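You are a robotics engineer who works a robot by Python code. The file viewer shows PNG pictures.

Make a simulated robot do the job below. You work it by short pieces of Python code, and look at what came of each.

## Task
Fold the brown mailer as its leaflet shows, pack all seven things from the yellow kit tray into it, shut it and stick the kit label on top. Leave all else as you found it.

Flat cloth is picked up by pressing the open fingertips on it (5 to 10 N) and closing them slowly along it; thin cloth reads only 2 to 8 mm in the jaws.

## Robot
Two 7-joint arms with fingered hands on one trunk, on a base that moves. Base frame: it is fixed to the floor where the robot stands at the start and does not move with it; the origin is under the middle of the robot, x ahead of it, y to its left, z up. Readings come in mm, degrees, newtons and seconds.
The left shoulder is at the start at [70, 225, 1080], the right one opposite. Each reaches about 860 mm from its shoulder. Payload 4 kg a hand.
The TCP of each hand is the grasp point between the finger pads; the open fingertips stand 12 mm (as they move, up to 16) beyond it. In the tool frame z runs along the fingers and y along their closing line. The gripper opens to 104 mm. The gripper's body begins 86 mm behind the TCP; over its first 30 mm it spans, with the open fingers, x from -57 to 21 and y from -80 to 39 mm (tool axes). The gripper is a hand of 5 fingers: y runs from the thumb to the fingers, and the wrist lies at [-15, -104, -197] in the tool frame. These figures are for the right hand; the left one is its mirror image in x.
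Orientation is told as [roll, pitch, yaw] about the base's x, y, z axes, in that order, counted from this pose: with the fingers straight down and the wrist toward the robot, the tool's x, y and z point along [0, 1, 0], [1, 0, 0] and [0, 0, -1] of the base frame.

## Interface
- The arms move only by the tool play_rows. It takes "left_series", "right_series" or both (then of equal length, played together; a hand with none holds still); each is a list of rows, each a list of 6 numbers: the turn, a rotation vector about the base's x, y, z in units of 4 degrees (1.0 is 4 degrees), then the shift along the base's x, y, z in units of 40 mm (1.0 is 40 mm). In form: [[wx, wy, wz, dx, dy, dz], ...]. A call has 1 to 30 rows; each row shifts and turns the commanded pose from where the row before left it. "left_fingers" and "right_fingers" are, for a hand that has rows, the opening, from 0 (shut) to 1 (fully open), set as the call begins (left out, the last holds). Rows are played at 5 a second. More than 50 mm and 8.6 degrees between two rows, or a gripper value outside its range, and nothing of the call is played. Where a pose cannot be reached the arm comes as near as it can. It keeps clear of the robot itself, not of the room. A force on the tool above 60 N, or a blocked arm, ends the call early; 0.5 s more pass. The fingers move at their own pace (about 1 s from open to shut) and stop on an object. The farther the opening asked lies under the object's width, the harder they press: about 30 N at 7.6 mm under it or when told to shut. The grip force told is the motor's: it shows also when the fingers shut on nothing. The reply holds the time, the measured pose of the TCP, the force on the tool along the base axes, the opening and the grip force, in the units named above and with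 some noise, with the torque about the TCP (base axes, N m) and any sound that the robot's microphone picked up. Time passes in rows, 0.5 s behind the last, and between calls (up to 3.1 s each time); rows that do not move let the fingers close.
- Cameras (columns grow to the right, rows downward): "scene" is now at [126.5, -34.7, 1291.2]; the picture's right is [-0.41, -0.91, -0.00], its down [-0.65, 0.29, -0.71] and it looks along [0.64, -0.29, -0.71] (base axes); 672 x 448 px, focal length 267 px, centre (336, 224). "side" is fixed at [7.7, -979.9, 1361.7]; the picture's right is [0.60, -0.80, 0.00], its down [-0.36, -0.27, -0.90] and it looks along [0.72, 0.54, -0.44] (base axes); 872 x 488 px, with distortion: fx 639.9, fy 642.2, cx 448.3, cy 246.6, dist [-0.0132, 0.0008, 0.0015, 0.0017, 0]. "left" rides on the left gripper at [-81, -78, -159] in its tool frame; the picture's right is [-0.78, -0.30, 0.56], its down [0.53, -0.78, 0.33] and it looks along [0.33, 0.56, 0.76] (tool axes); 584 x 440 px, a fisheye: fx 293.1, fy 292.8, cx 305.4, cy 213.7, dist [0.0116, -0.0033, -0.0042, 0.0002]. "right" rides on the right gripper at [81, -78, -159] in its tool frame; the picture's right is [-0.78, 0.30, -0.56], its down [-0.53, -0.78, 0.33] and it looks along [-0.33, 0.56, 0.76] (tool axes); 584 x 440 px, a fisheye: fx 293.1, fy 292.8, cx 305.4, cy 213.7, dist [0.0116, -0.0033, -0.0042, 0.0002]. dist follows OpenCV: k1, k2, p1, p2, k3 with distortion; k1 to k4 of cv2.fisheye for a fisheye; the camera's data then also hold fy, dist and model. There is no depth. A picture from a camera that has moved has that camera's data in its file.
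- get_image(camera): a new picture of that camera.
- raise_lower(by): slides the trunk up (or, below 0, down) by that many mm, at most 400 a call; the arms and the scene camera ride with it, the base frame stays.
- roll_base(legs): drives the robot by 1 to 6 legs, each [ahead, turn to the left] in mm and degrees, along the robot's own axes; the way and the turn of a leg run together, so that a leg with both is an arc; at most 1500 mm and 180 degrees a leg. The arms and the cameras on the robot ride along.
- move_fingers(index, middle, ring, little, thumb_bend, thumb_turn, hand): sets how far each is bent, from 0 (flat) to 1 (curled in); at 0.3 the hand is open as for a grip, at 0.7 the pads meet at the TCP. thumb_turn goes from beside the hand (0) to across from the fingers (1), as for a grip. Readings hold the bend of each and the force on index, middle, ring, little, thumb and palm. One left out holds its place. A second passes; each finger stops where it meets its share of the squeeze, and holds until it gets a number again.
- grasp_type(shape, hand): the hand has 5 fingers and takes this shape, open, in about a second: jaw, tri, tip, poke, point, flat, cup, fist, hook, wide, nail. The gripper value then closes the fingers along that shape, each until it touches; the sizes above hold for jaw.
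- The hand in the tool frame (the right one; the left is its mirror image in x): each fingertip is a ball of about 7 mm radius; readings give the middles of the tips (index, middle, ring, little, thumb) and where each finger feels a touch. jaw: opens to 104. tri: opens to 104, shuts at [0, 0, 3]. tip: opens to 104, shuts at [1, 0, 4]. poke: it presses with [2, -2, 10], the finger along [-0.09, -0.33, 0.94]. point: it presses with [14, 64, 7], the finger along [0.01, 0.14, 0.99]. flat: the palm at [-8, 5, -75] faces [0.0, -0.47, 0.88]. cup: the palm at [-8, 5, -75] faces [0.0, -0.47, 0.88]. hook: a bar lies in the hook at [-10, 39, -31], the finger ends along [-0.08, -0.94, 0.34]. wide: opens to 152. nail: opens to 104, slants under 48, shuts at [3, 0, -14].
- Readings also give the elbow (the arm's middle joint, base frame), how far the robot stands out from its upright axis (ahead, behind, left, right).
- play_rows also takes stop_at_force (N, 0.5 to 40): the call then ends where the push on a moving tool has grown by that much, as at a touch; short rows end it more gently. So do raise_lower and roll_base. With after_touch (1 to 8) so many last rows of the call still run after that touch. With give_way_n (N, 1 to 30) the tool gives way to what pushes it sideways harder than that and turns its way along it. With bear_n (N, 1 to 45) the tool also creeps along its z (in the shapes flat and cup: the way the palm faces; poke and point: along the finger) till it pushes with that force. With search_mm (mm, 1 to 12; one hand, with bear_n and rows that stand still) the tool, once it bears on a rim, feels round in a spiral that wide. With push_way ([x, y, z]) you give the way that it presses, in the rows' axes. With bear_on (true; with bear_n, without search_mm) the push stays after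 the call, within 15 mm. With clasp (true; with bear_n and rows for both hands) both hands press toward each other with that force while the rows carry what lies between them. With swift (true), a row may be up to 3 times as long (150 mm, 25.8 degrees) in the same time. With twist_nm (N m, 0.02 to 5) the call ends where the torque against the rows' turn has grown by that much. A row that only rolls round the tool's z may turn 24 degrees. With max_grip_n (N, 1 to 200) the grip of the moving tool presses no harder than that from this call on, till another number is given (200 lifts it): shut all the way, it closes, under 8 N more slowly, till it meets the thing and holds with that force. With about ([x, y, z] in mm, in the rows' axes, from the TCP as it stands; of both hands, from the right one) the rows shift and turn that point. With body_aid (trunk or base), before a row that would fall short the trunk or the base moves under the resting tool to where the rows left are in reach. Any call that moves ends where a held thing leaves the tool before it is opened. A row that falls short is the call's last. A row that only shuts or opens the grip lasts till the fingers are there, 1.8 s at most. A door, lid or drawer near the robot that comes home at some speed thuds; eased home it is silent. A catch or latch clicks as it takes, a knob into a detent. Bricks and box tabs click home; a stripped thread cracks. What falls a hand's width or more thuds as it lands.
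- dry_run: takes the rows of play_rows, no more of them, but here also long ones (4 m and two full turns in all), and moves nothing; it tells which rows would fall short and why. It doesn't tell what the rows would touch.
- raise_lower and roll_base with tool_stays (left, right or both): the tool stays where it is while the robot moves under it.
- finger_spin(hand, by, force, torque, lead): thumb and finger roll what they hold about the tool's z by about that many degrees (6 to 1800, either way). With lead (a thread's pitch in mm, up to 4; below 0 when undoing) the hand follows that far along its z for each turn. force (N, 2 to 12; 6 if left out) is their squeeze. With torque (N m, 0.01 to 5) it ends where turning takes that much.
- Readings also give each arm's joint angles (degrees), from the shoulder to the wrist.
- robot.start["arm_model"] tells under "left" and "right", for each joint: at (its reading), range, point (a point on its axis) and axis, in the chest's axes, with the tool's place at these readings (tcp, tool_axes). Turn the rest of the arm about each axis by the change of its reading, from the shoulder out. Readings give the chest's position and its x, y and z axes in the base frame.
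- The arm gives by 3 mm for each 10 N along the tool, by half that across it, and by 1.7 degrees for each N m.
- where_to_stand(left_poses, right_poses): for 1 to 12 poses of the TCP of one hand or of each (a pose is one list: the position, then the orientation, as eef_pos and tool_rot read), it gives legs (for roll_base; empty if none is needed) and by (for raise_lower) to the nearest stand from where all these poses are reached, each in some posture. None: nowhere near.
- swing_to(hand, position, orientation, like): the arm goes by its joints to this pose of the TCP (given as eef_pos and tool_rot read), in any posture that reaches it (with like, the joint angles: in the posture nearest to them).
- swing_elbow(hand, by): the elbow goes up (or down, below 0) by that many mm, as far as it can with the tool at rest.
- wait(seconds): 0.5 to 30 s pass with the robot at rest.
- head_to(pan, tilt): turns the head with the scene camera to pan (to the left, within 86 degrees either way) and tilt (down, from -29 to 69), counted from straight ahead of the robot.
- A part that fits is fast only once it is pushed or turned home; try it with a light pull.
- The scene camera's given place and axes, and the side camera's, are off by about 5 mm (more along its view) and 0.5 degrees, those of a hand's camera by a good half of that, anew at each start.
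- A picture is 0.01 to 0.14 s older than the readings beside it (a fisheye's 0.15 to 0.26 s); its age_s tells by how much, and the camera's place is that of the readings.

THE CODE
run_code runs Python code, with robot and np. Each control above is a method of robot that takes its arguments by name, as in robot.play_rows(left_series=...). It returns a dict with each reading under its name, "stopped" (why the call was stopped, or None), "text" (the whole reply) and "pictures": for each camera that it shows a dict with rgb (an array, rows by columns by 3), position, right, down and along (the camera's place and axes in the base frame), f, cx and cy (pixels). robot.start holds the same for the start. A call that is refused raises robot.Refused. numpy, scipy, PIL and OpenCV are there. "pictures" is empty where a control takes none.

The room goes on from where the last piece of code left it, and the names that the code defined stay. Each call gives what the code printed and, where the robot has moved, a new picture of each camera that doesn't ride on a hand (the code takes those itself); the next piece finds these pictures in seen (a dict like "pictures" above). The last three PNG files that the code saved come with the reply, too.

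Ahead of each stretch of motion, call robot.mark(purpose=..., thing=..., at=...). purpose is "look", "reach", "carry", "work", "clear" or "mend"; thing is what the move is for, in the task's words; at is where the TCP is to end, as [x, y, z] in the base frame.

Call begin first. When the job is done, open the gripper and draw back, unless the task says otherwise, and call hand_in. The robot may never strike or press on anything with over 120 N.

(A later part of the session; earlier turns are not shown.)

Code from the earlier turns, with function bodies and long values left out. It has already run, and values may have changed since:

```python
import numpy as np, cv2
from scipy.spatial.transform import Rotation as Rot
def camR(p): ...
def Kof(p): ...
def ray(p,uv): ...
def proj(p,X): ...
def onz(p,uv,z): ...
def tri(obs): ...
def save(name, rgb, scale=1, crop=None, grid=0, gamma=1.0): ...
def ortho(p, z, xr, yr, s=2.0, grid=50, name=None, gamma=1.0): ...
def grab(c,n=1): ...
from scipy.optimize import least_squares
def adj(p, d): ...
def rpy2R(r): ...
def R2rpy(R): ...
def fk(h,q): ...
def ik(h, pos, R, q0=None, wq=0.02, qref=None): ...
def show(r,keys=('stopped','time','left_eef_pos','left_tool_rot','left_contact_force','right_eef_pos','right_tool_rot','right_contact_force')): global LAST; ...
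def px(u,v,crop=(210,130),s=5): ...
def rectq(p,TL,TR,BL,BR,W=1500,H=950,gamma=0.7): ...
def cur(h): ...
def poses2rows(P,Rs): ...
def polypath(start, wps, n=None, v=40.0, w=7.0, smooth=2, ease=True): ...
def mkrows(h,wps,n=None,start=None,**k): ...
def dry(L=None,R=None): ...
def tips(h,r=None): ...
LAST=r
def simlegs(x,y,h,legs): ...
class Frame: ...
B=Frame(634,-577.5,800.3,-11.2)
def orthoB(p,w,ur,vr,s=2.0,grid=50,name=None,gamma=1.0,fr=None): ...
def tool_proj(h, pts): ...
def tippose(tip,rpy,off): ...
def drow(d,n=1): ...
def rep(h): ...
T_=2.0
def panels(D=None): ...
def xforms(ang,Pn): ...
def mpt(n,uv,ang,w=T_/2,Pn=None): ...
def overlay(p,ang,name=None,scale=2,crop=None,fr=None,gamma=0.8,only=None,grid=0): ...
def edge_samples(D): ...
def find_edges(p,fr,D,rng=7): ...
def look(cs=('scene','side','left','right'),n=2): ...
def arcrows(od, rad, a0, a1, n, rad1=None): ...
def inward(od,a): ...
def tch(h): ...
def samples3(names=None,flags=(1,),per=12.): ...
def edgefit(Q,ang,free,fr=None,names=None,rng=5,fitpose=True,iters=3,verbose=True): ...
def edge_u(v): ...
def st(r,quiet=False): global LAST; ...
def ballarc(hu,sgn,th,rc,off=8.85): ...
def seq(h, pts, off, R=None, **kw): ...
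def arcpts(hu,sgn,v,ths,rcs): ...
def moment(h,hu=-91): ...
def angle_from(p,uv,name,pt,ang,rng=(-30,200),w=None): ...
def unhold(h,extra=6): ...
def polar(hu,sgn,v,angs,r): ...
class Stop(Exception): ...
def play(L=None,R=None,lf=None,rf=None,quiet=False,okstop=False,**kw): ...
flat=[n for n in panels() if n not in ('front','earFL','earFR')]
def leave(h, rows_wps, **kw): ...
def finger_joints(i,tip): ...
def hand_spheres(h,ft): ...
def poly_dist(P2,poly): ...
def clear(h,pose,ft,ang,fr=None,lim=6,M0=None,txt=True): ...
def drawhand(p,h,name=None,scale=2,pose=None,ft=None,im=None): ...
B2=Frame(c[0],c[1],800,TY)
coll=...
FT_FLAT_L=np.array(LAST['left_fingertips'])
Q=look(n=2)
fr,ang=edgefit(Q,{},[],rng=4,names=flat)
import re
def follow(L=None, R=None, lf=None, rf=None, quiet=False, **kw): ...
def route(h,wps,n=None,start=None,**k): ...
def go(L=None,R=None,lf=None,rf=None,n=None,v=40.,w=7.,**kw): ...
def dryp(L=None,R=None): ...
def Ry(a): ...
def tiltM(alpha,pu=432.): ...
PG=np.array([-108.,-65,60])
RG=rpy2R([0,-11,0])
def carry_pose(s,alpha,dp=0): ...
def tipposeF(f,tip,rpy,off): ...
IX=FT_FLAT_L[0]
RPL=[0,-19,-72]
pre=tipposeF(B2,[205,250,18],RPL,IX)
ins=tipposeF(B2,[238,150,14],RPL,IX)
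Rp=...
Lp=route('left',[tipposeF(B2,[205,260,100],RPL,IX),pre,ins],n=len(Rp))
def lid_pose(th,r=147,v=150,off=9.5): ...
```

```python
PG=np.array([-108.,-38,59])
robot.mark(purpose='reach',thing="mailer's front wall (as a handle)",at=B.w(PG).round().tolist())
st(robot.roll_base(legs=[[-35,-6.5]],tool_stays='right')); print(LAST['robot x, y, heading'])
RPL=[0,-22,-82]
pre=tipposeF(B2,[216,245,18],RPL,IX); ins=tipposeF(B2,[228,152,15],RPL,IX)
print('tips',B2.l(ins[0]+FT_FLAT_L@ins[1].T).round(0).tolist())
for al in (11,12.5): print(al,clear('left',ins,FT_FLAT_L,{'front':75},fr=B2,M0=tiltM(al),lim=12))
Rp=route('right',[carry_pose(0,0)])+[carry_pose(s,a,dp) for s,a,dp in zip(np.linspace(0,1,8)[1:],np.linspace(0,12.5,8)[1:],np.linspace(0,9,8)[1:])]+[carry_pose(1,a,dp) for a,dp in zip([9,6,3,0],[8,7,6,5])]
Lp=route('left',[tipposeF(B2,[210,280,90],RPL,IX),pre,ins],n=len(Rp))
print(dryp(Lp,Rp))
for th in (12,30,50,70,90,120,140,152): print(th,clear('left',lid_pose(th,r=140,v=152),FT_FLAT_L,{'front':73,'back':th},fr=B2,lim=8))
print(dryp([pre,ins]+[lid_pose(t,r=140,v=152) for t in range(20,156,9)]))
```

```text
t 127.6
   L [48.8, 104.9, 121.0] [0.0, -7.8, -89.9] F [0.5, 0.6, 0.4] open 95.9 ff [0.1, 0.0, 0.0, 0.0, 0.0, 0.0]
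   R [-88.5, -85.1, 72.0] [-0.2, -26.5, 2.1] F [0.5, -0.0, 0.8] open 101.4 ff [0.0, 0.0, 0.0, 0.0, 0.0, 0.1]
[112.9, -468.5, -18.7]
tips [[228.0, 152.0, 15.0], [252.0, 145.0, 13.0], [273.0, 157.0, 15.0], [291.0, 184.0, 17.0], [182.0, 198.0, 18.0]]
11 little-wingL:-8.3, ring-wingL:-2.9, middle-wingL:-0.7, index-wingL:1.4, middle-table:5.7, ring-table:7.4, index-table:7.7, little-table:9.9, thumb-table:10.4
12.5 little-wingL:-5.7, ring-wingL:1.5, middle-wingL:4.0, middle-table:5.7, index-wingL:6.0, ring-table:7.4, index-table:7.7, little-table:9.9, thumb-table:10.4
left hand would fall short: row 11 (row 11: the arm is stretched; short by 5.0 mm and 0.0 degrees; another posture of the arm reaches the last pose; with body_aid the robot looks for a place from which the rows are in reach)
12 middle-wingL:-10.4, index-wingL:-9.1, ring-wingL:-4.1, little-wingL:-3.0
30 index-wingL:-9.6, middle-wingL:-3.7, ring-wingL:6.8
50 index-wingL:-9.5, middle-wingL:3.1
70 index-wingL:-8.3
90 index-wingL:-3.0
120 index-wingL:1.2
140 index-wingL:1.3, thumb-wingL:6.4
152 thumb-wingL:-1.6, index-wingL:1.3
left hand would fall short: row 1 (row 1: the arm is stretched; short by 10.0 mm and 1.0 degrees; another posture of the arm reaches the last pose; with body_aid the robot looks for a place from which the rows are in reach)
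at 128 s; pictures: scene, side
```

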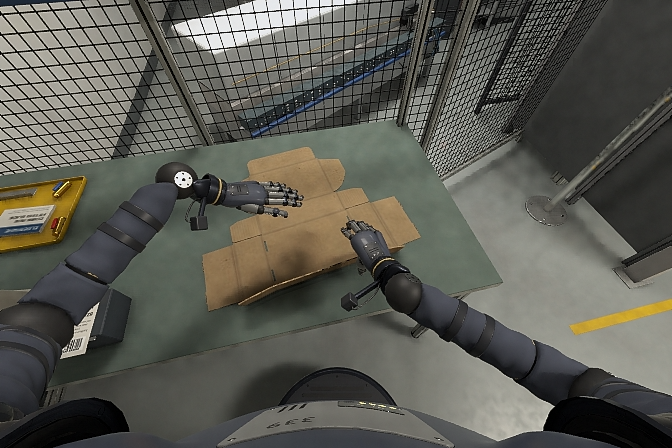

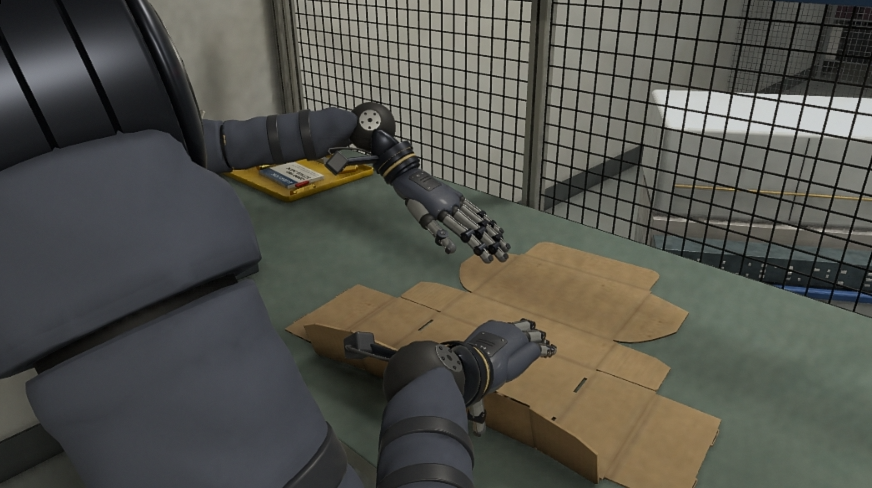

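```python
RPL=[0,-19,-76]; AL=14
pre=tipposeF(B2,[208,225,18],RPL,IX); ins=tipposeF(B2,[228,152,15],RPL,IX)
print(clear('left',ins,FT_FLAT_L,{'front':75},fr=B2,M0=tiltM(AL),lim=12),'|',clear('left',pre,FT_FLAT_L,{'front':75},fr=B2,M0=tiltM(AL),lim=25))
Rp=route('right',[carry_pose(0,0)])+[carry_pose(s,a,dp) for s,a,dp in zip(np.linspace(0,1,8)[1:],np.linspace(0,AL,8)[1:],np.linspace(0,9,8)[1:])]+[carry_pose(1,a,dp) for a,dp in zip([9,6,3,0],[8,7,6,5])]
Lp=route('left',[tipposeF(B2,[205,280,110],RPL,IX),pre,ins],n=len(Rp))
d=dryp(Lp,Rp); print(d)
if 'short' not in d:
    p0=carry_pose(0,0)
    go(R=[(p0[0]+[0,0,12],p0[1]),p0],L=[tipposeF(B2,[215,330,150],RPL,IX)],rf=0.45,v=35)
    play(R=drow([0,0,0],3),rf=0.0,max_grip_n=18)
    print(LAST['right_grasp_force'],tch('right'))
    Q=look(n=1); fr,ang=edgefit(Q,{},[],rng=4,names=flat)
    overlay(Q['right'],{'front':78},'a.png',2,fr=fr)
```

```text
little-wingL:-0.4, ring-wingL:5.1, middle-table:5.1, ring-table:7.4, index-table:7.7, middle-wingL:8.6, index-wingL:10.4, little-table:11.1 | middle-table:8.1, ring-table:10.4, index-table:10.7, little-table:14.1, thumb-table:16.1, thenar-table:23.4
every row is in reach
t 130.5
   L [115.6, 368.7, 97.2] [0.1, -19.0, -84.3] F [0.4, 0.6, -0.1] open 95.9 ff [0.1, 0.0, 0.0, 0.0, 0.0, 0.1]
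   R [-109.6, -37.9, 59.5] [-0.0, -11.1, 0.1] F [0.5, -0.8, 0.3] open 47.0 ff [0.1, 0.0, 0.0, 0.0, 0.0, 0.0]
t 133.3
   L [115.7, 368.8, 97.0] [0.1, -19.0, -84.3] F [0.0, 0.0, 0.2] open 95.9 ff [0.0, 0.1, 0.0, 0.0, 0.0, 0.0]
   R [-109.6, -37.7, 59.4] [0.0, -11.1, 0.3] F [1.1, 1.1, 0.2] open 0.3 ff [7.5, 3.5, 4.6, 0.0, 15.3, 0.0]
18.4 [[6.4, -2.1, 3.9], [-10.7, -2.6, 4.2], [-28.6, -2.2, 2.1], None, [0.3, -5.0, 2.2]]
pose [ 629.4 -570.6    2. ] {} n [100, 78, 59, 65] rms 0.34
at 133 s; pictures: scene, side, a.png
```

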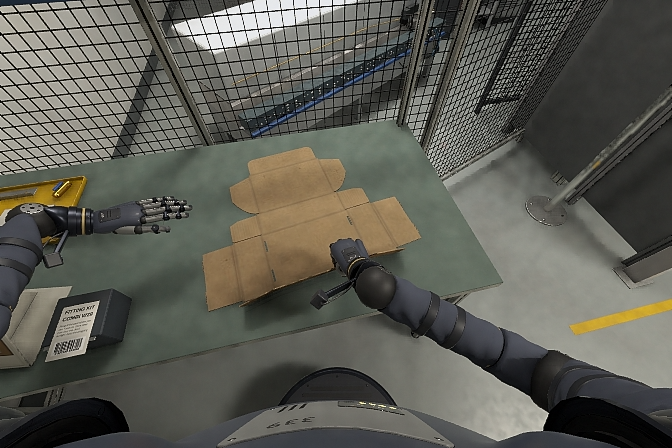

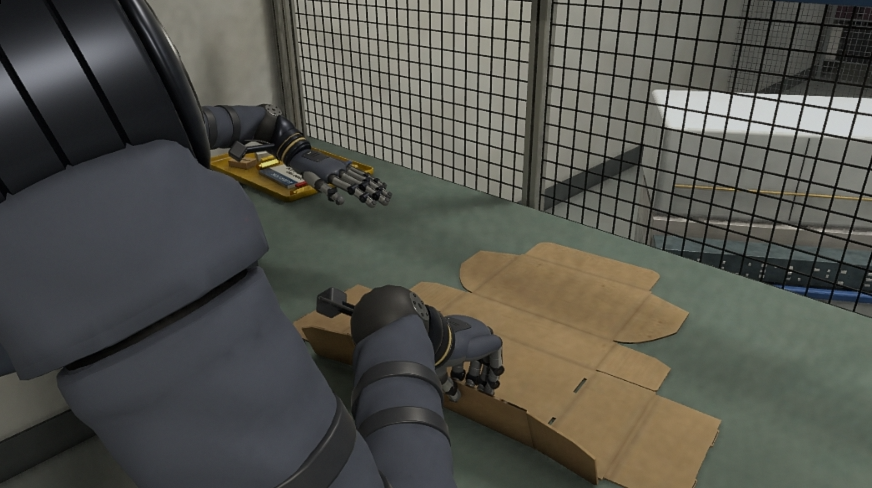

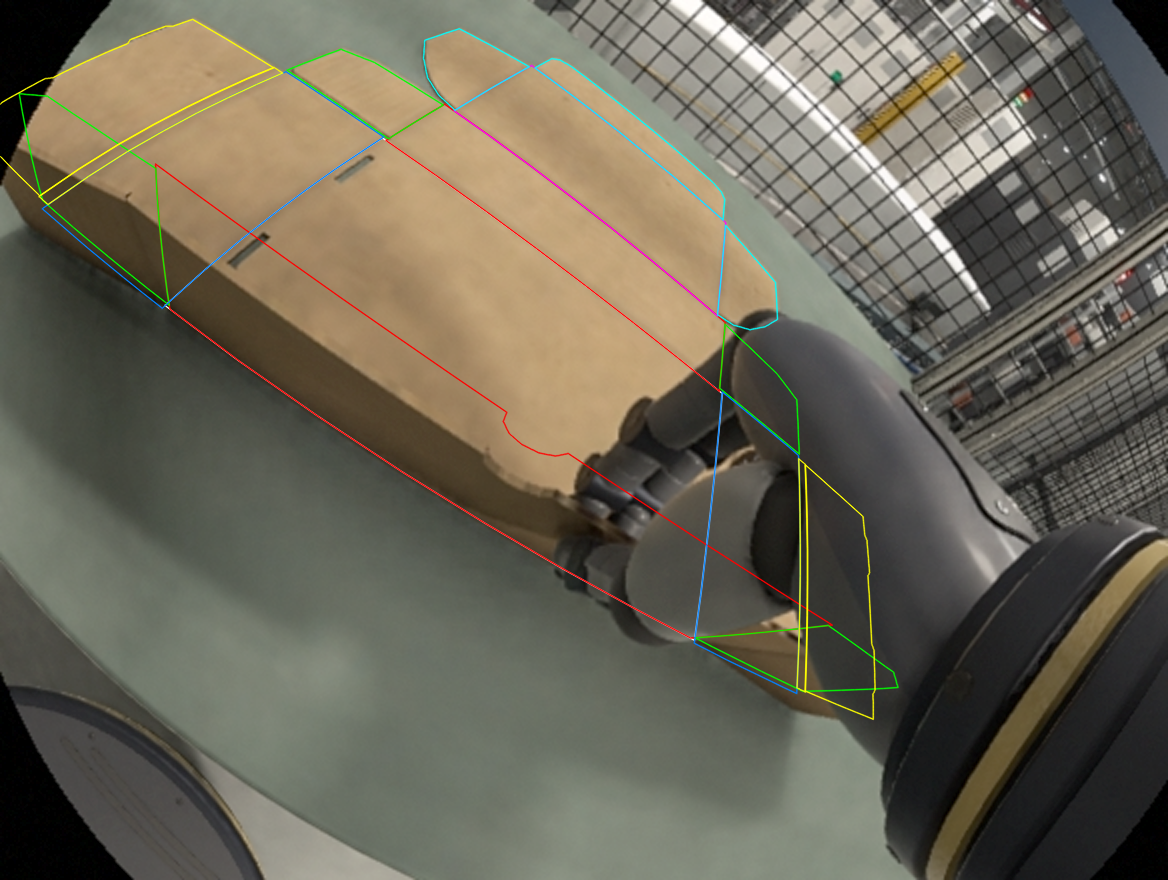

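```python
robot.mark(purpose='carry',thing='brown mailer (tilt it to get under the lid)',at=carry_pose(1,AL,9)[0].round().tolist())
ss=[0,0.06,0.18,0.34,0.52,0.7,0.85,0.96,1,1]; aa=[1,3,5.5,8,10,12,13.2,13.8,14,14]
Rp=[carry_pose(s,a,9*a/14) for s,a in zip(ss,aa)]
Lp=route('left',[tipposeF(B2,[205,270,70],RPL,IX),tipposeF(B2,[206,232,19],RPL,IX)],n=len(Rp))
follow(Lp,Rp)
Q=look(n=1)
def overlayT(p,ang,name,al,fr,scale=2,crop=None):
    f=Frame(*fr.o,fr.yaw); M=tiltM(al); f.o=fr.w(M[:3,3]); f.R=fr.R@M[:3,:3]
    return overlay(p,ang,name,scale,crop,fr=f)
overlayT(Q['left'],{'front':80},'a.png',14,B2); overlayT(Q['side'],{'front':80},'b.png',14,B2,2,(200,100,872,488))
```

```text
t 136.0
   L [87.6, 271.4, -37.5] [0.1, -19.0, -84.3] F [0.9, -0.0, -0.3] open 95.9 ff [0.0, 0.1, 0.1, 0.0, 0.0, 0.0]
   R [-234.3, -37.7, 187.8] [-0.3, 11.9, -8.8] F [-0.0, -0.5, -1.8] open 0.3 ff [10.0, 3.8, 2.1, 0.1, 15.8, 0.0]
at 136 s; pictures: scene, side, a.png, b.png
```

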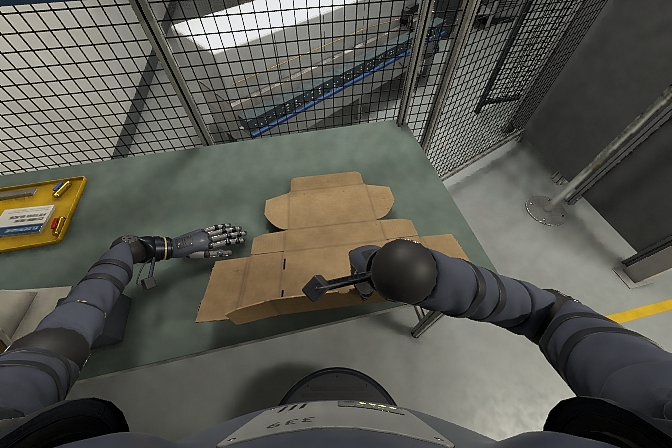

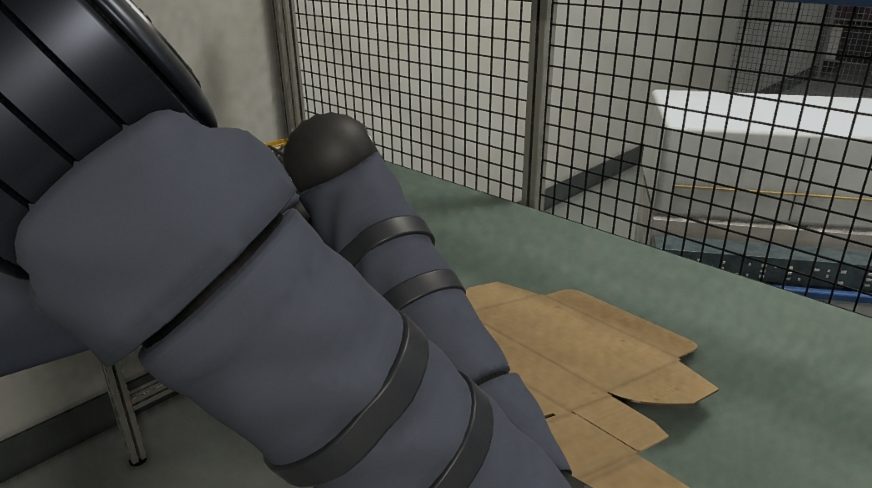

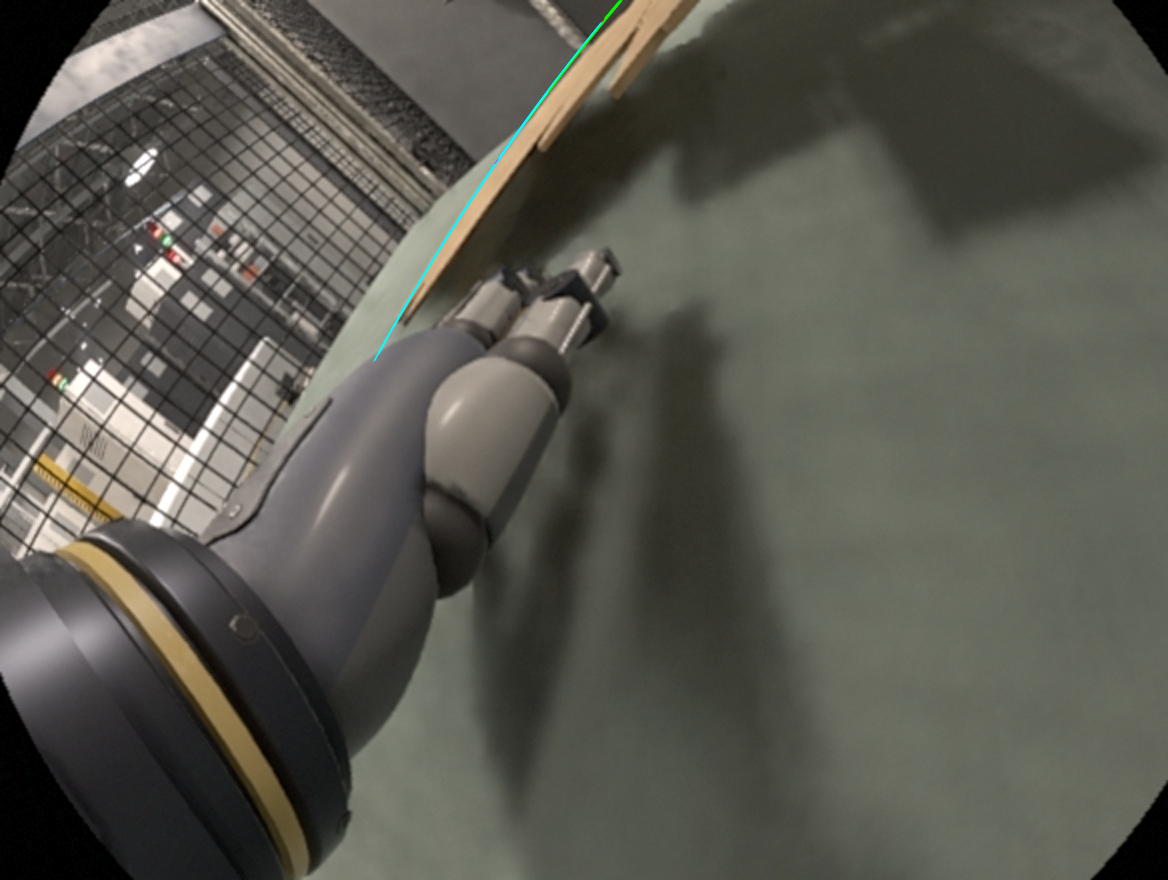

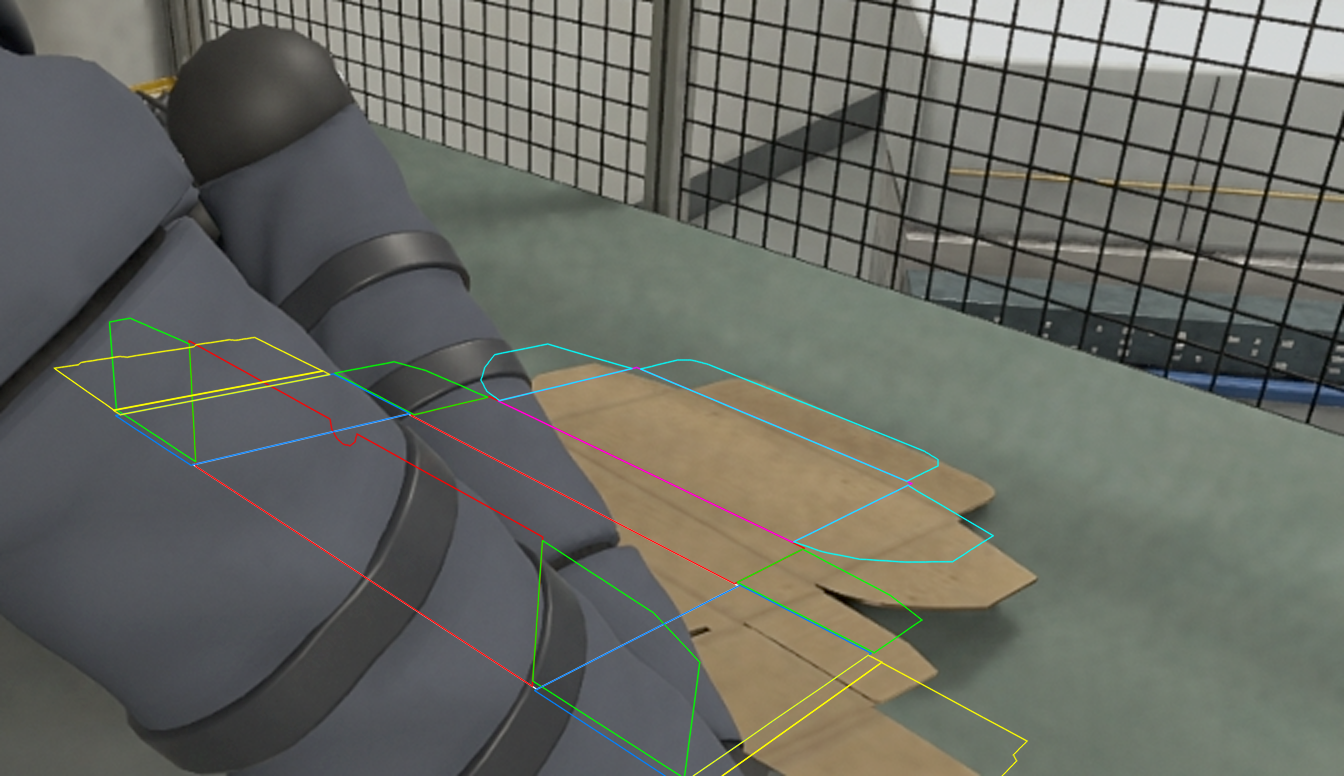

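```python
Q=look(n=2)
save('a.png',Q['scene']['rgb'],4,(180,155,490,340),grid=10,gamma=0.8)
save('b.png',Q['left']['rgb'],5,(180,0,380,180),grid=10,gamma=0.7)
```

```text
at 136 s; pictures: a.png, b.png
```

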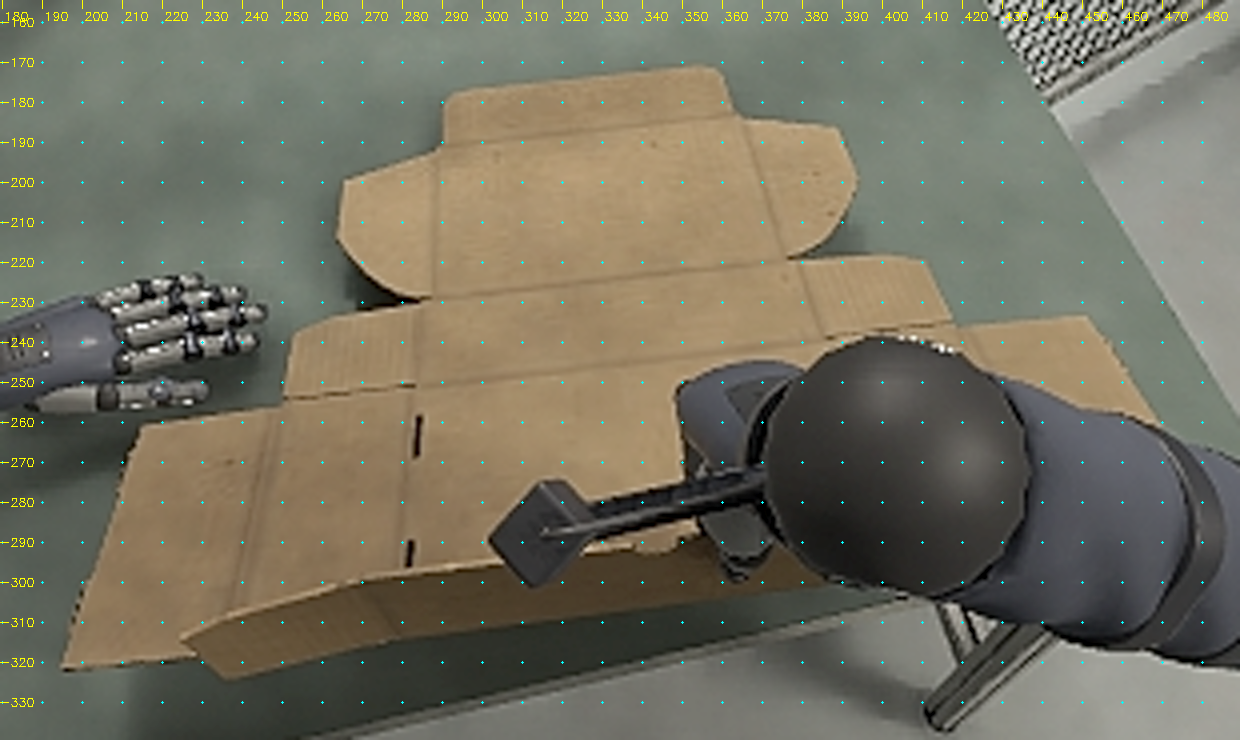

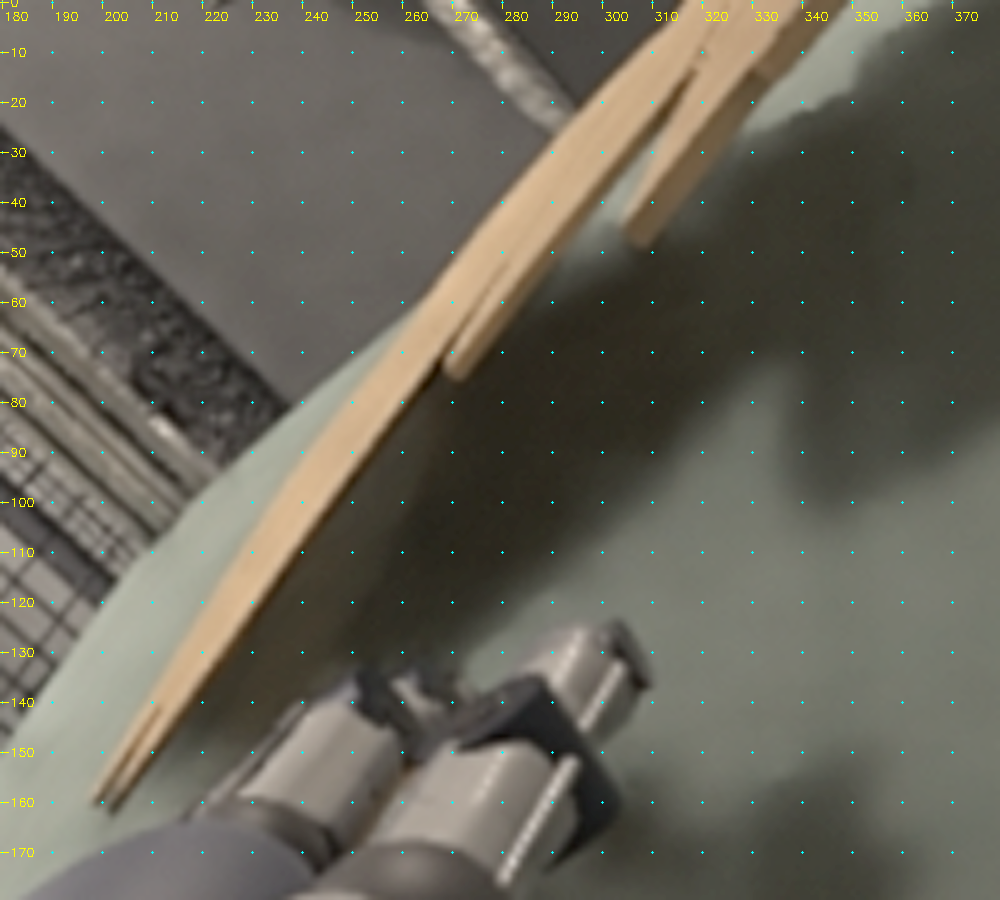

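```python
def kpfit(K,ang,free,fr0,dof=3,prior=None):
    Pn=panels()
    def mk(v):
        f=Frame(fr0.o[0]+v[0],fr0.o[1]+v[1],fr0.o[2],fr0.yaw+v[2])
        if dof==6:
            f.o[2]+=v[3]; f.R=f.R@Rot.from_euler('yx',v[4:6],degrees=True).as_matrix()
        a=dict(ang); a.update(zip(free,v[6:])); return f,a
    def res(v):
        if dof==0: v=np.r_[np.zeros(6),v[6:]]
        f,a=mk(v); Tm=xforms(a,Pn); r=[]
        for p,n,pt,uv in K:
            X=f.w(Tm[n][:3,:3]@np.r_[pt,T_/2]+Tm[n][:3,3]); r+=list(proj(p,X)[0]-uv)
        return np.r_[r,0.01*(v-v0)]
    v0=np.r_[np.zeros(6),[ang.get(k,0) for k in free]]
    s=least_squares(lambda d:res(v0+d),np.zeros(len(v0)),loss='soft_l1'); v=v0+s.x
    if dof==0: v[:6]=0
    f,a=mk(v); print('pose',f.o.round(1),round(f.yaw,1),'tilt',v[4:6].round(1),{k:round(float(a[k]),1) for k in free},'res',np.linalg.norm(s.fun[:2*len(K)].reshape(-1,2),axis=1).round(1))
    return f,a
sc,sd,lc=Q['scene'],Q['side'],Q['left']
K=[(sc,'wingL',(323,201),(265.3,199.5)),(sc,'wingL',(253,201),(263.7,214)),(sc,'wingR',(323,-201),(388.7,186.5)),(sc,'wingR',(253,-201),(393.7,199.5)),
(sc,'lid',(355,122),(290,191.7)),(sc,'lid',(355,-122),(363,183.3)),(sc,'inL',(86.5,309.5),(214.8,261)),(sc,'inL',(-86.5,309.5),(195,321.3)),(sc,'inR',(86.5,-309.5),(451,233.3)),
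(sc,'earBL',(157,222),(253,237.3)),(sc,'earBR',(157,-222),(410.5,219.7)),(sc,'earBL',(94,135.7),(283.3,250.5)),
(sd,'wingR',(323,-201),(200+1037/2,100+578/2)),(sd,'wingR',(253,-201),(200+989/2,100+606/2)),(sd,'earBR',(157,-222),(200+937/2,100+672/2)),(sd,'earBR',(95,-222),(200+877/2,100+702/2)),
(lc,'earBL',(157,222),(270.5,74)),(lc,'inL',(86.5,309.5),(307,46.5)),(lc,'wingL',(323,201),(202,161))]
f,a=kpfit(K,{'back':3},['back','lid'],Frame(490,-600,880,-10),dof=6)
BT,AT=f,a
for pt in [(323,201),(253,201),(221,183),(253,127)]: print(pt,B2.l(f.w(mpt('wingL',pt,a))).round(1))
print('base corners',B2.l(f.w(mpt('base',[(-91,138),(-91,-138),(91,138),(91,-138)],a))).round(1))
```

```text
pose [ 485.1 -599.3  900.2] -11.9 tilt [17.8 -1.6] {'back': 4.0, 'lid': 2.3} res [0.7 0.5 0.4 0.3 0.6 0.1 1.2 0.  0.6 0.9 0.6 0.6 0.8 1.5 0.8 0.2 1.  0.4
 0.7]
(323, 201) [339.9 155.9  18.3]
(253, 201) [271.7 163.2  32.3]
(221, 183) [238.7 148.6  39.2]
(253, 127) [264.3  89.6  34.3]
base corners [[ -64.   136.   125.1]
 [ -91.5 -138.5  132.8]
 [ 108.3  117.2   69.6]
 [  80.8 -157.3   77.3]]
at 136 s; pictures: none, as the robot has not moved
```

```python
tk=BT.w(mpt('tuck',(432,0),AT)); Fl=Frame(*(tk[:2]-432*np.array([np.cos(np.radians(BT.yaw)),np.sin(np.radians(BT.yaw))])),800,BT.yaw)
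print(tk.round(1),Fl.o.round(1),B2.l(Fl.o).round(1))
T,R=cur('right'); Tl=Fl.l(T); Rl=Fl.R.T@R
M=tiltM(2.0); Tt=B2.w(M[:3,:3]@Tl+M[:3,3]); Rt=B2.R@M[:3,:3]@Rl
print(B2.l(Tt).round(1),R2rpy(B2.R.T@Rt).round(1))
Rp=route('right',[(Tt,Rt)],n=4); d=dryp(None,Rp); print(d)
if 'short' not in d:
    follow(None,Rp)
    Q=look(n=1)
    f=Frame(*B2.o,B2.yaw); Mx=tiltM(2.0); f.o=B2.w(Mx[:3,:3]@Fl.l(BT.o)+Mx[:3,3]); f.R=B2.R@Mx[:3,:3]@Fl.R.T@BT.R; BT2=f
    overlay(Q['scene'],AT,'a.png',4,(180,155,490,340),fr=f); overlay(Q['left'],AT,'b.png',2,fr=f)
```

```text
[ 895.9 -688.8  802.2] [ 473.2 -599.6  800. ] [ -3.8 -12.2   0. ]
[-63.8 -32.8 205.2] [-0.1 13.9  5.3]
every row is in reach
t 137.2
   L [87.7, 271.6, -37.3] [0.1, -19.0, -84.3] F [-0.4, 0.1, 0.2] open 95.9 ff [0.0, 0.0, 0.0, 0.1, 0.0, 0.1]
   R [-217.9, -35.1, 204.8] [0.1, 14.2, -2.9] F [0.3, 0.1, -1.2] open 0.3 ff [11.0, 3.2, 0.9, 0.1, 14.9, 0.0]
at 137 s; pictures: scene, side, a.png, b.png
```

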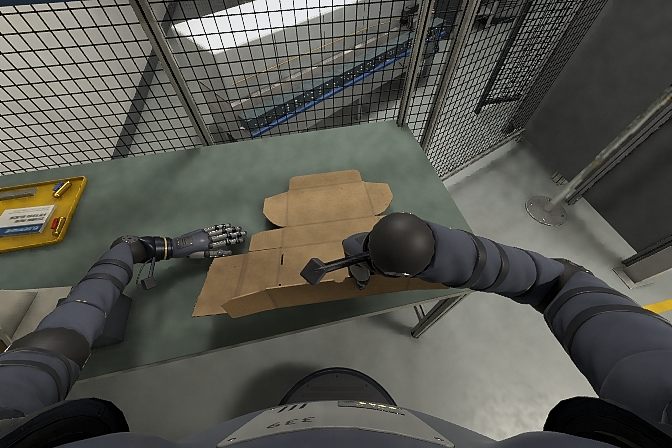

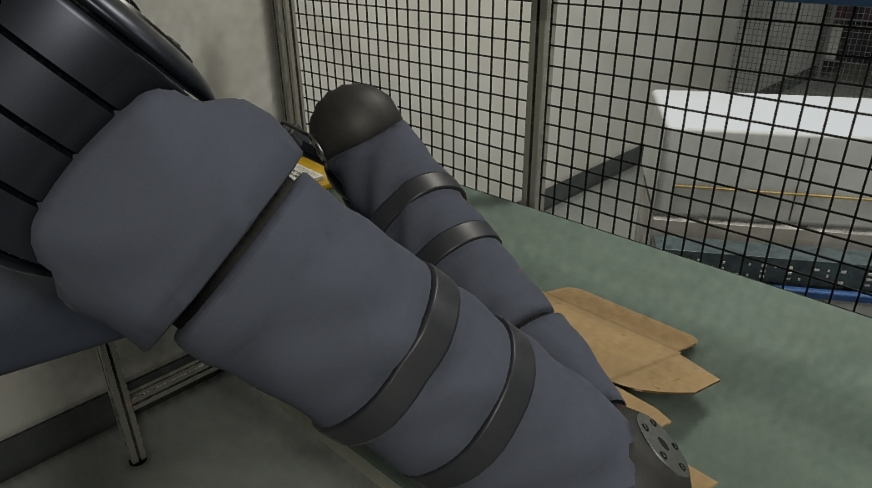

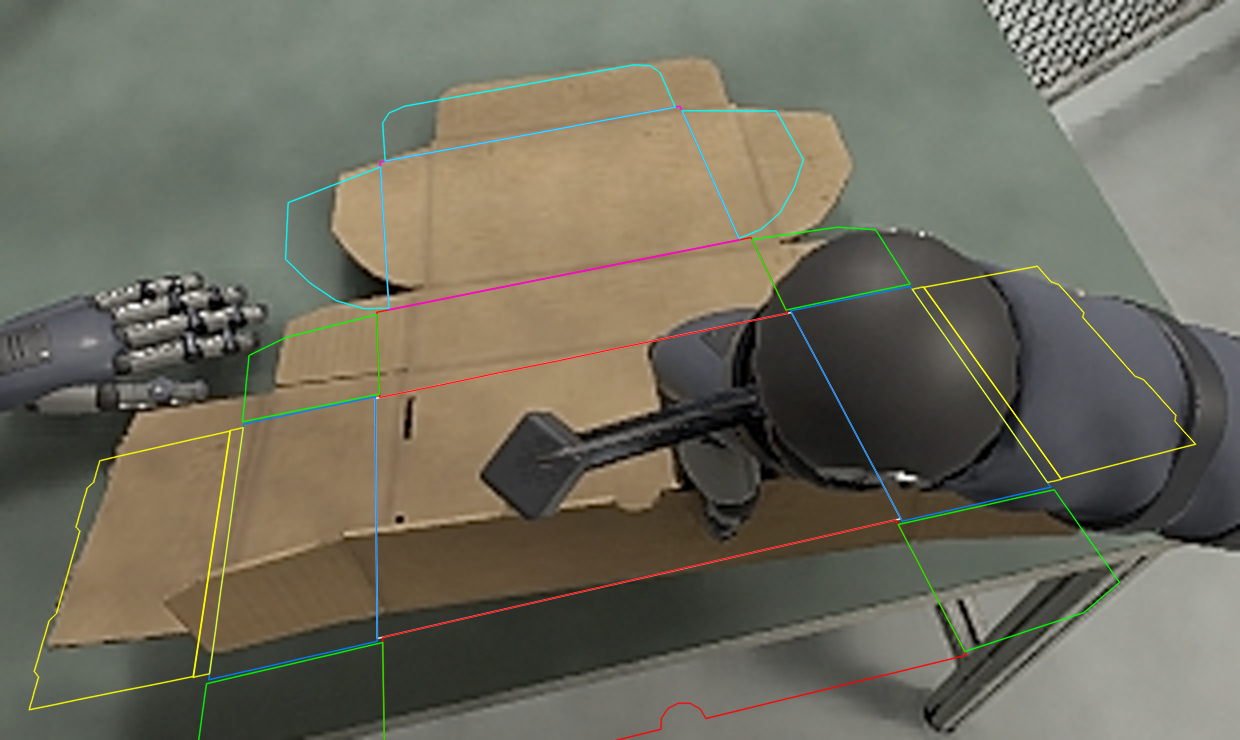

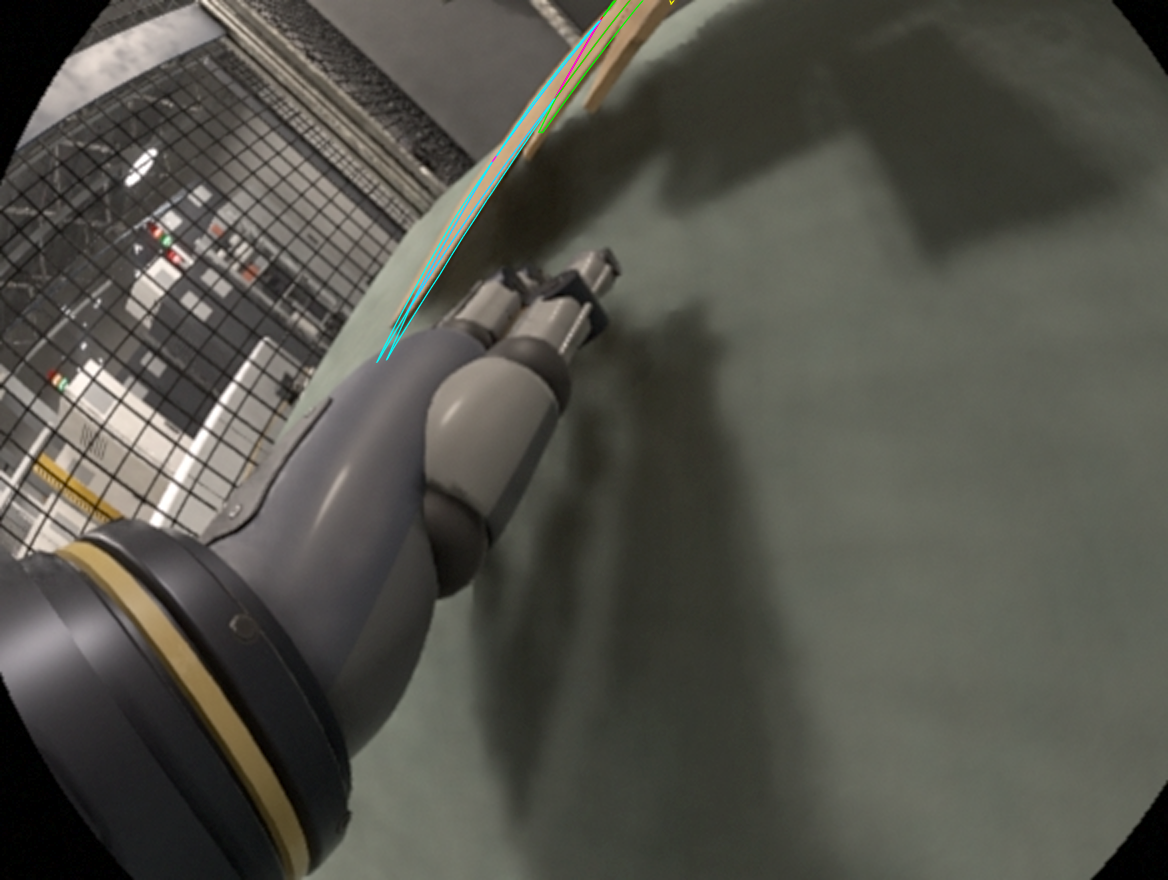

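```python
T,R=cur('right')
follow(None,route('right',[(T+B2.R@np.array([-9,-44,0.]),R)],n=4))
Q=look(n=2)
save('a.png',Q['scene']['rgb'],4,(180,155,490,340),grid=10,gamma=0.8)
save('b.png',Q['left']['rgb'],5,(180,0,380,180),grid=10,gamma=0.7)
save('c.png',Q['side']['rgb'],4,(540,270,780,488),grid=10,gamma=0.7)
```

```text
t 138.3
   L [87.7, 271.4, -37.2] [0.1, -19.0, -84.3] F [-1.0, 0.7, 0.5] open 95.9 ff [0.0, 0.0, 0.0, 0.1, 0.1, 0.0]
   R [-235.8, -76.8, 206.4] [0.2, 14.0, -2.8] F [-0.4, 0.0, -1.1] open 0.3 ff [9.6, 4.0, 2.1, 0.1, 15.9, 0.1]
at 138 s; pictures: scene, side, a.png, b.png, c.png
```

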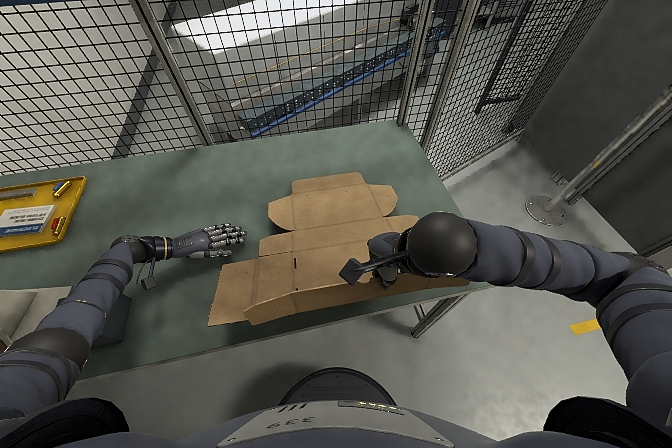

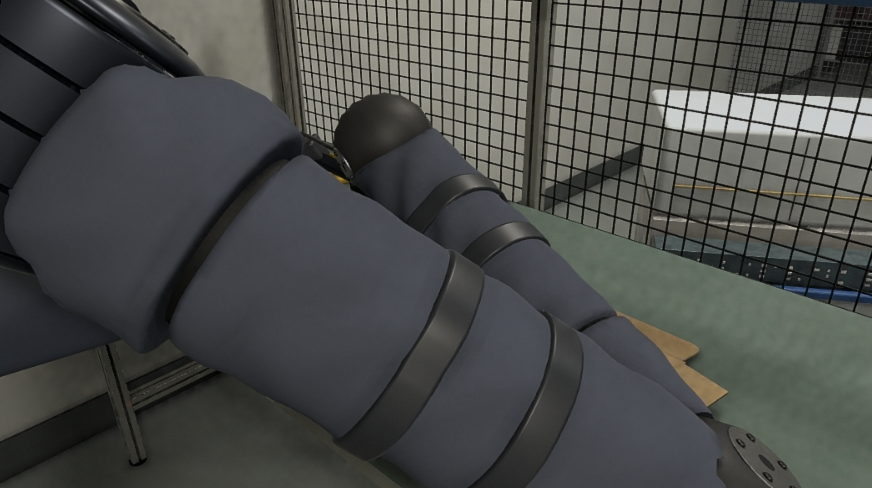

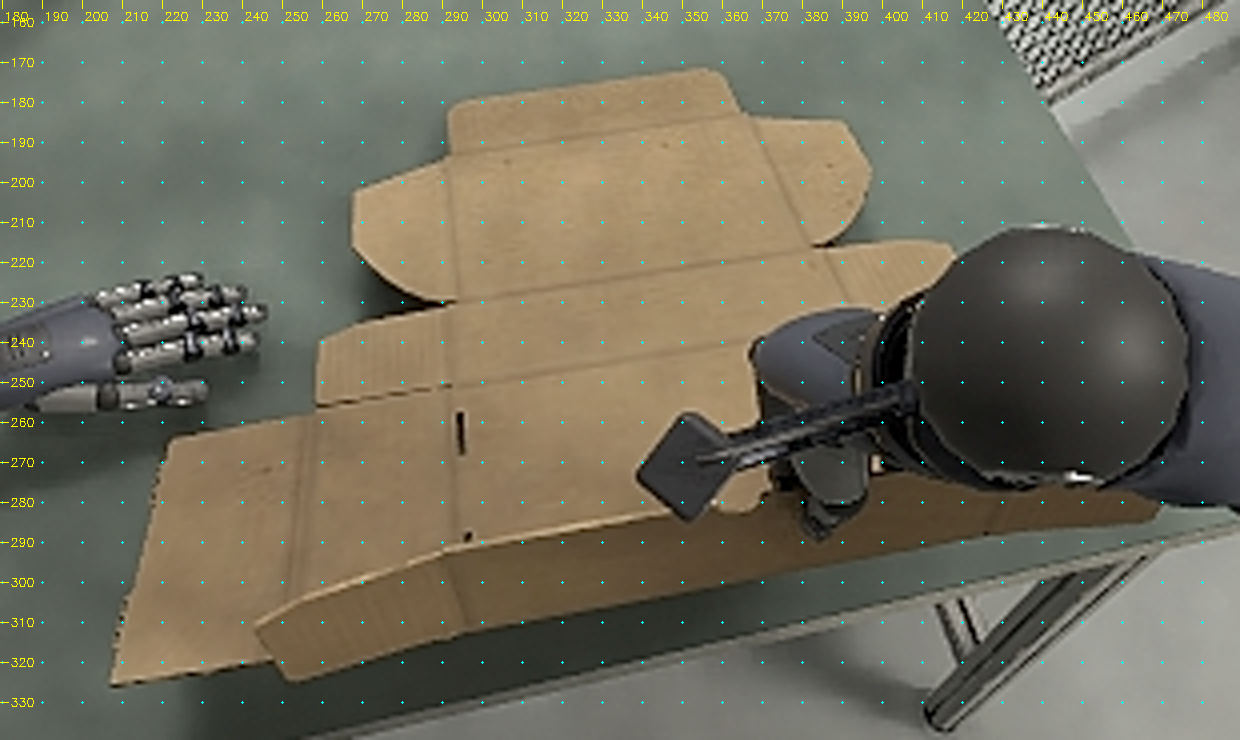

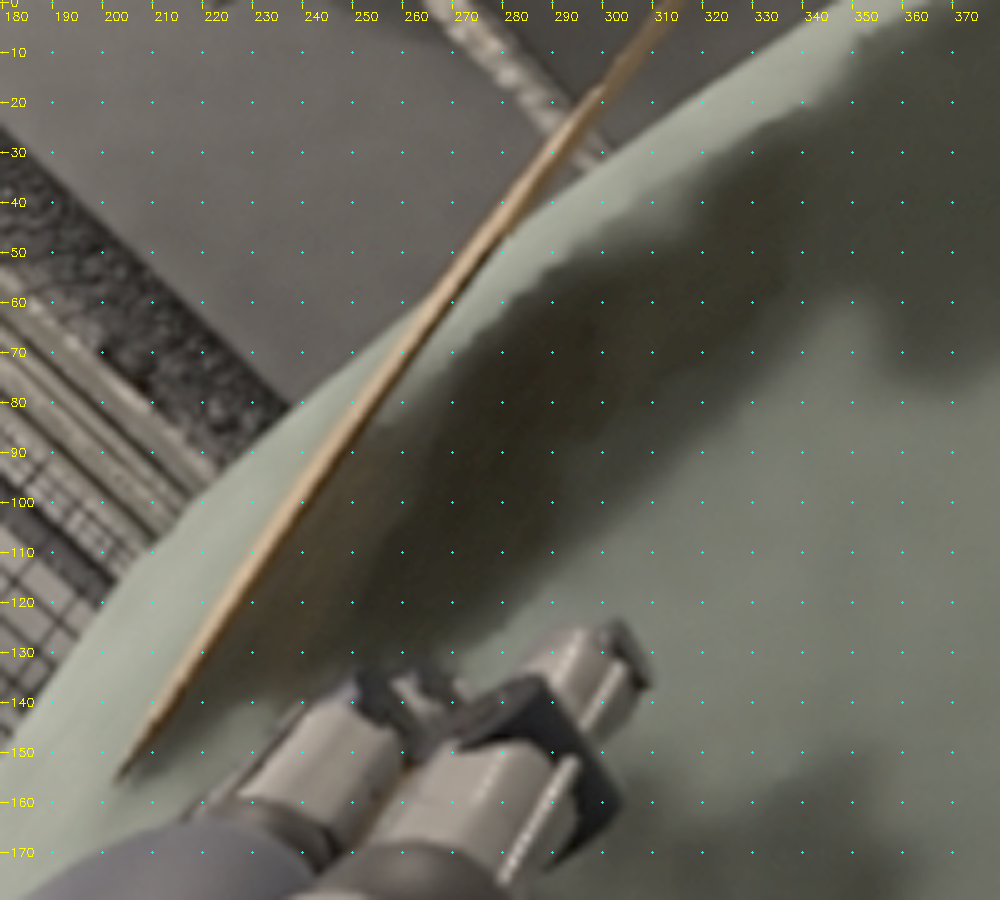

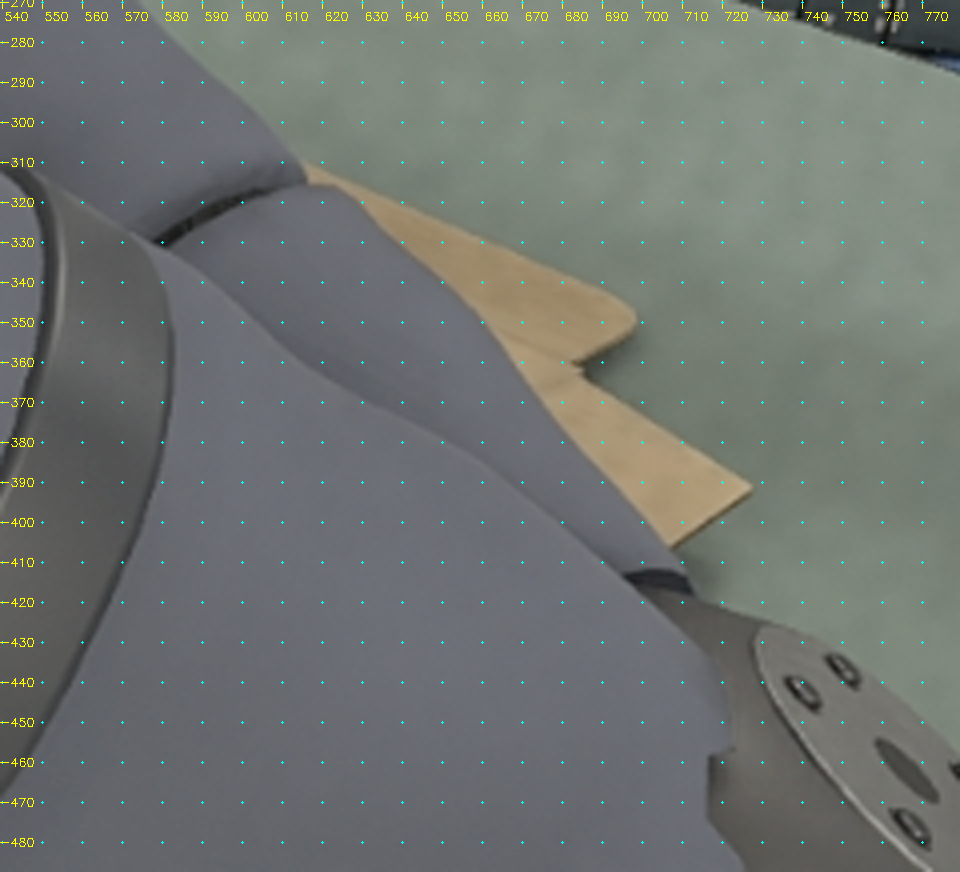

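```python
sc,sd,lc=Q['scene'],Q['side'],Q['left']
K=[(sc,'wingL',(323,201),(267.7,202.3)),(sc,'wingL',(253,201),(267.3,216.3)),(sc,'wingR',(323,-201),(390.3,184.3)),(sc,'wingR',(253,-201),(397,197)),
(sc,'lid',(355,122),(292.5,193)),(sc,'lid',(355,-122),(365,183)),(sc,'inL',(86.5,309.5),(221.7,263.7)),(sc,'inL',(-86.5,309.5),(206.7,325.3)),
(sc,'earBL',(157,222),(259,239.5)),(sc,'earBL',(94,135.7),(292,251)),(sc,'base',(-91,135.7),(296.5,312.3)),(sc,'base',(-91,-135.7),(425.7,287.7)),
(sd,'wingR',(323,-201),(727.5,391.3)),(sd,'lid',(355,-122),(682.5,360.5)),
(lc,'inL',(86.5,309.5),(298.5,17.5)),(lc,'wingL',(323,201),(203.5,155.5))]
BT,AT=kpfit(K,AT,['back','lid'],Frame(485,-620,905,-9),dof=6)
tk=BT.w(mpt('tuck',(432,0),AT)); Fl=Frame(*(tk[:2]-432*np.array([np.cos(np.radians(BT.yaw)),np.sin(np.radians(BT.yaw))])),800,BT.yaw)
print(tk.round(1),B2.l(Fl.o).round(1),Fl.yaw)
for pt in [(323,201),(253,201),(221,183),(253,127)]: print(pt,Fl.l(BT.w(mpt('wingL',pt,AT))).round(1))
Bsave=B; B=Fl; print('edge',edge_u(210),edge_u(0),edge_u(-210))
ins=tipposeF(Fl,[226,156,14],RPL,IX); mid=tipposeF(Fl,[210,218,15],RPL,IX)
M0=np.eye(4); M0[:3,:3]=Fl.R.T@BT.R; M0[:3,3]=Fl.l(BT.o)
AT['front']=85
for p in route('left',[mid,ins],v=25): print(clear('left',p,FT_FLAT_L,AT,fr=Fl,M0=M0,lim=8))
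print(dryp(route('left',[mid,ins],v=25)))
```

```text
pose [ 488.5 -620.9  900.9] -9.8 tilt [12.4 -0.9] {'back': -16.0, 'lid': 20.0} res [ 1.7  0.7  1.   2.2  1.7  1.2  5.   2.2  0.1  4.8  5.5 10.9  0.9  1.9
  1.4  3.4]
[ 899.4 -693.3  804.6] [ -1.1 -32.2   0. ] -9.801075140661112
(323, 201) [324.2 201.2  17.5]
(253, 201) [254.9 201.4  27.8]
(221, 183) [223.3 183.5  32.7]
(253, 127) [254.9 127.4  28.9]
edge -85.27863764769384 -72.05124287078138 -58.823848093868925
middle-table:7.5
middle-table:6.5
middle-table:5.6, ring-table:7.8
middle-table:5.0, ring-table:7.2, index-table:7.5
ring-wingL:2.1, middle-wingL:4.6, middle-table:4.6, ring-table:6.9, index-table:7.2
ring-wingL:-4.6, middle-wingL:-2.8, little-wingL:-1.9, index-wingL:-1.0, middle-table:4.3, ring-table:6.5, index-table:6.9
little-wingL:-8.0, ring-wingL:-7.9, middle-wingL:-5.3, index-wingL:-4.8, middle-table:4.1, ring-table:6.4, index-table:6.7
every row is in reach
at 138 s; pictures: scene, side
```

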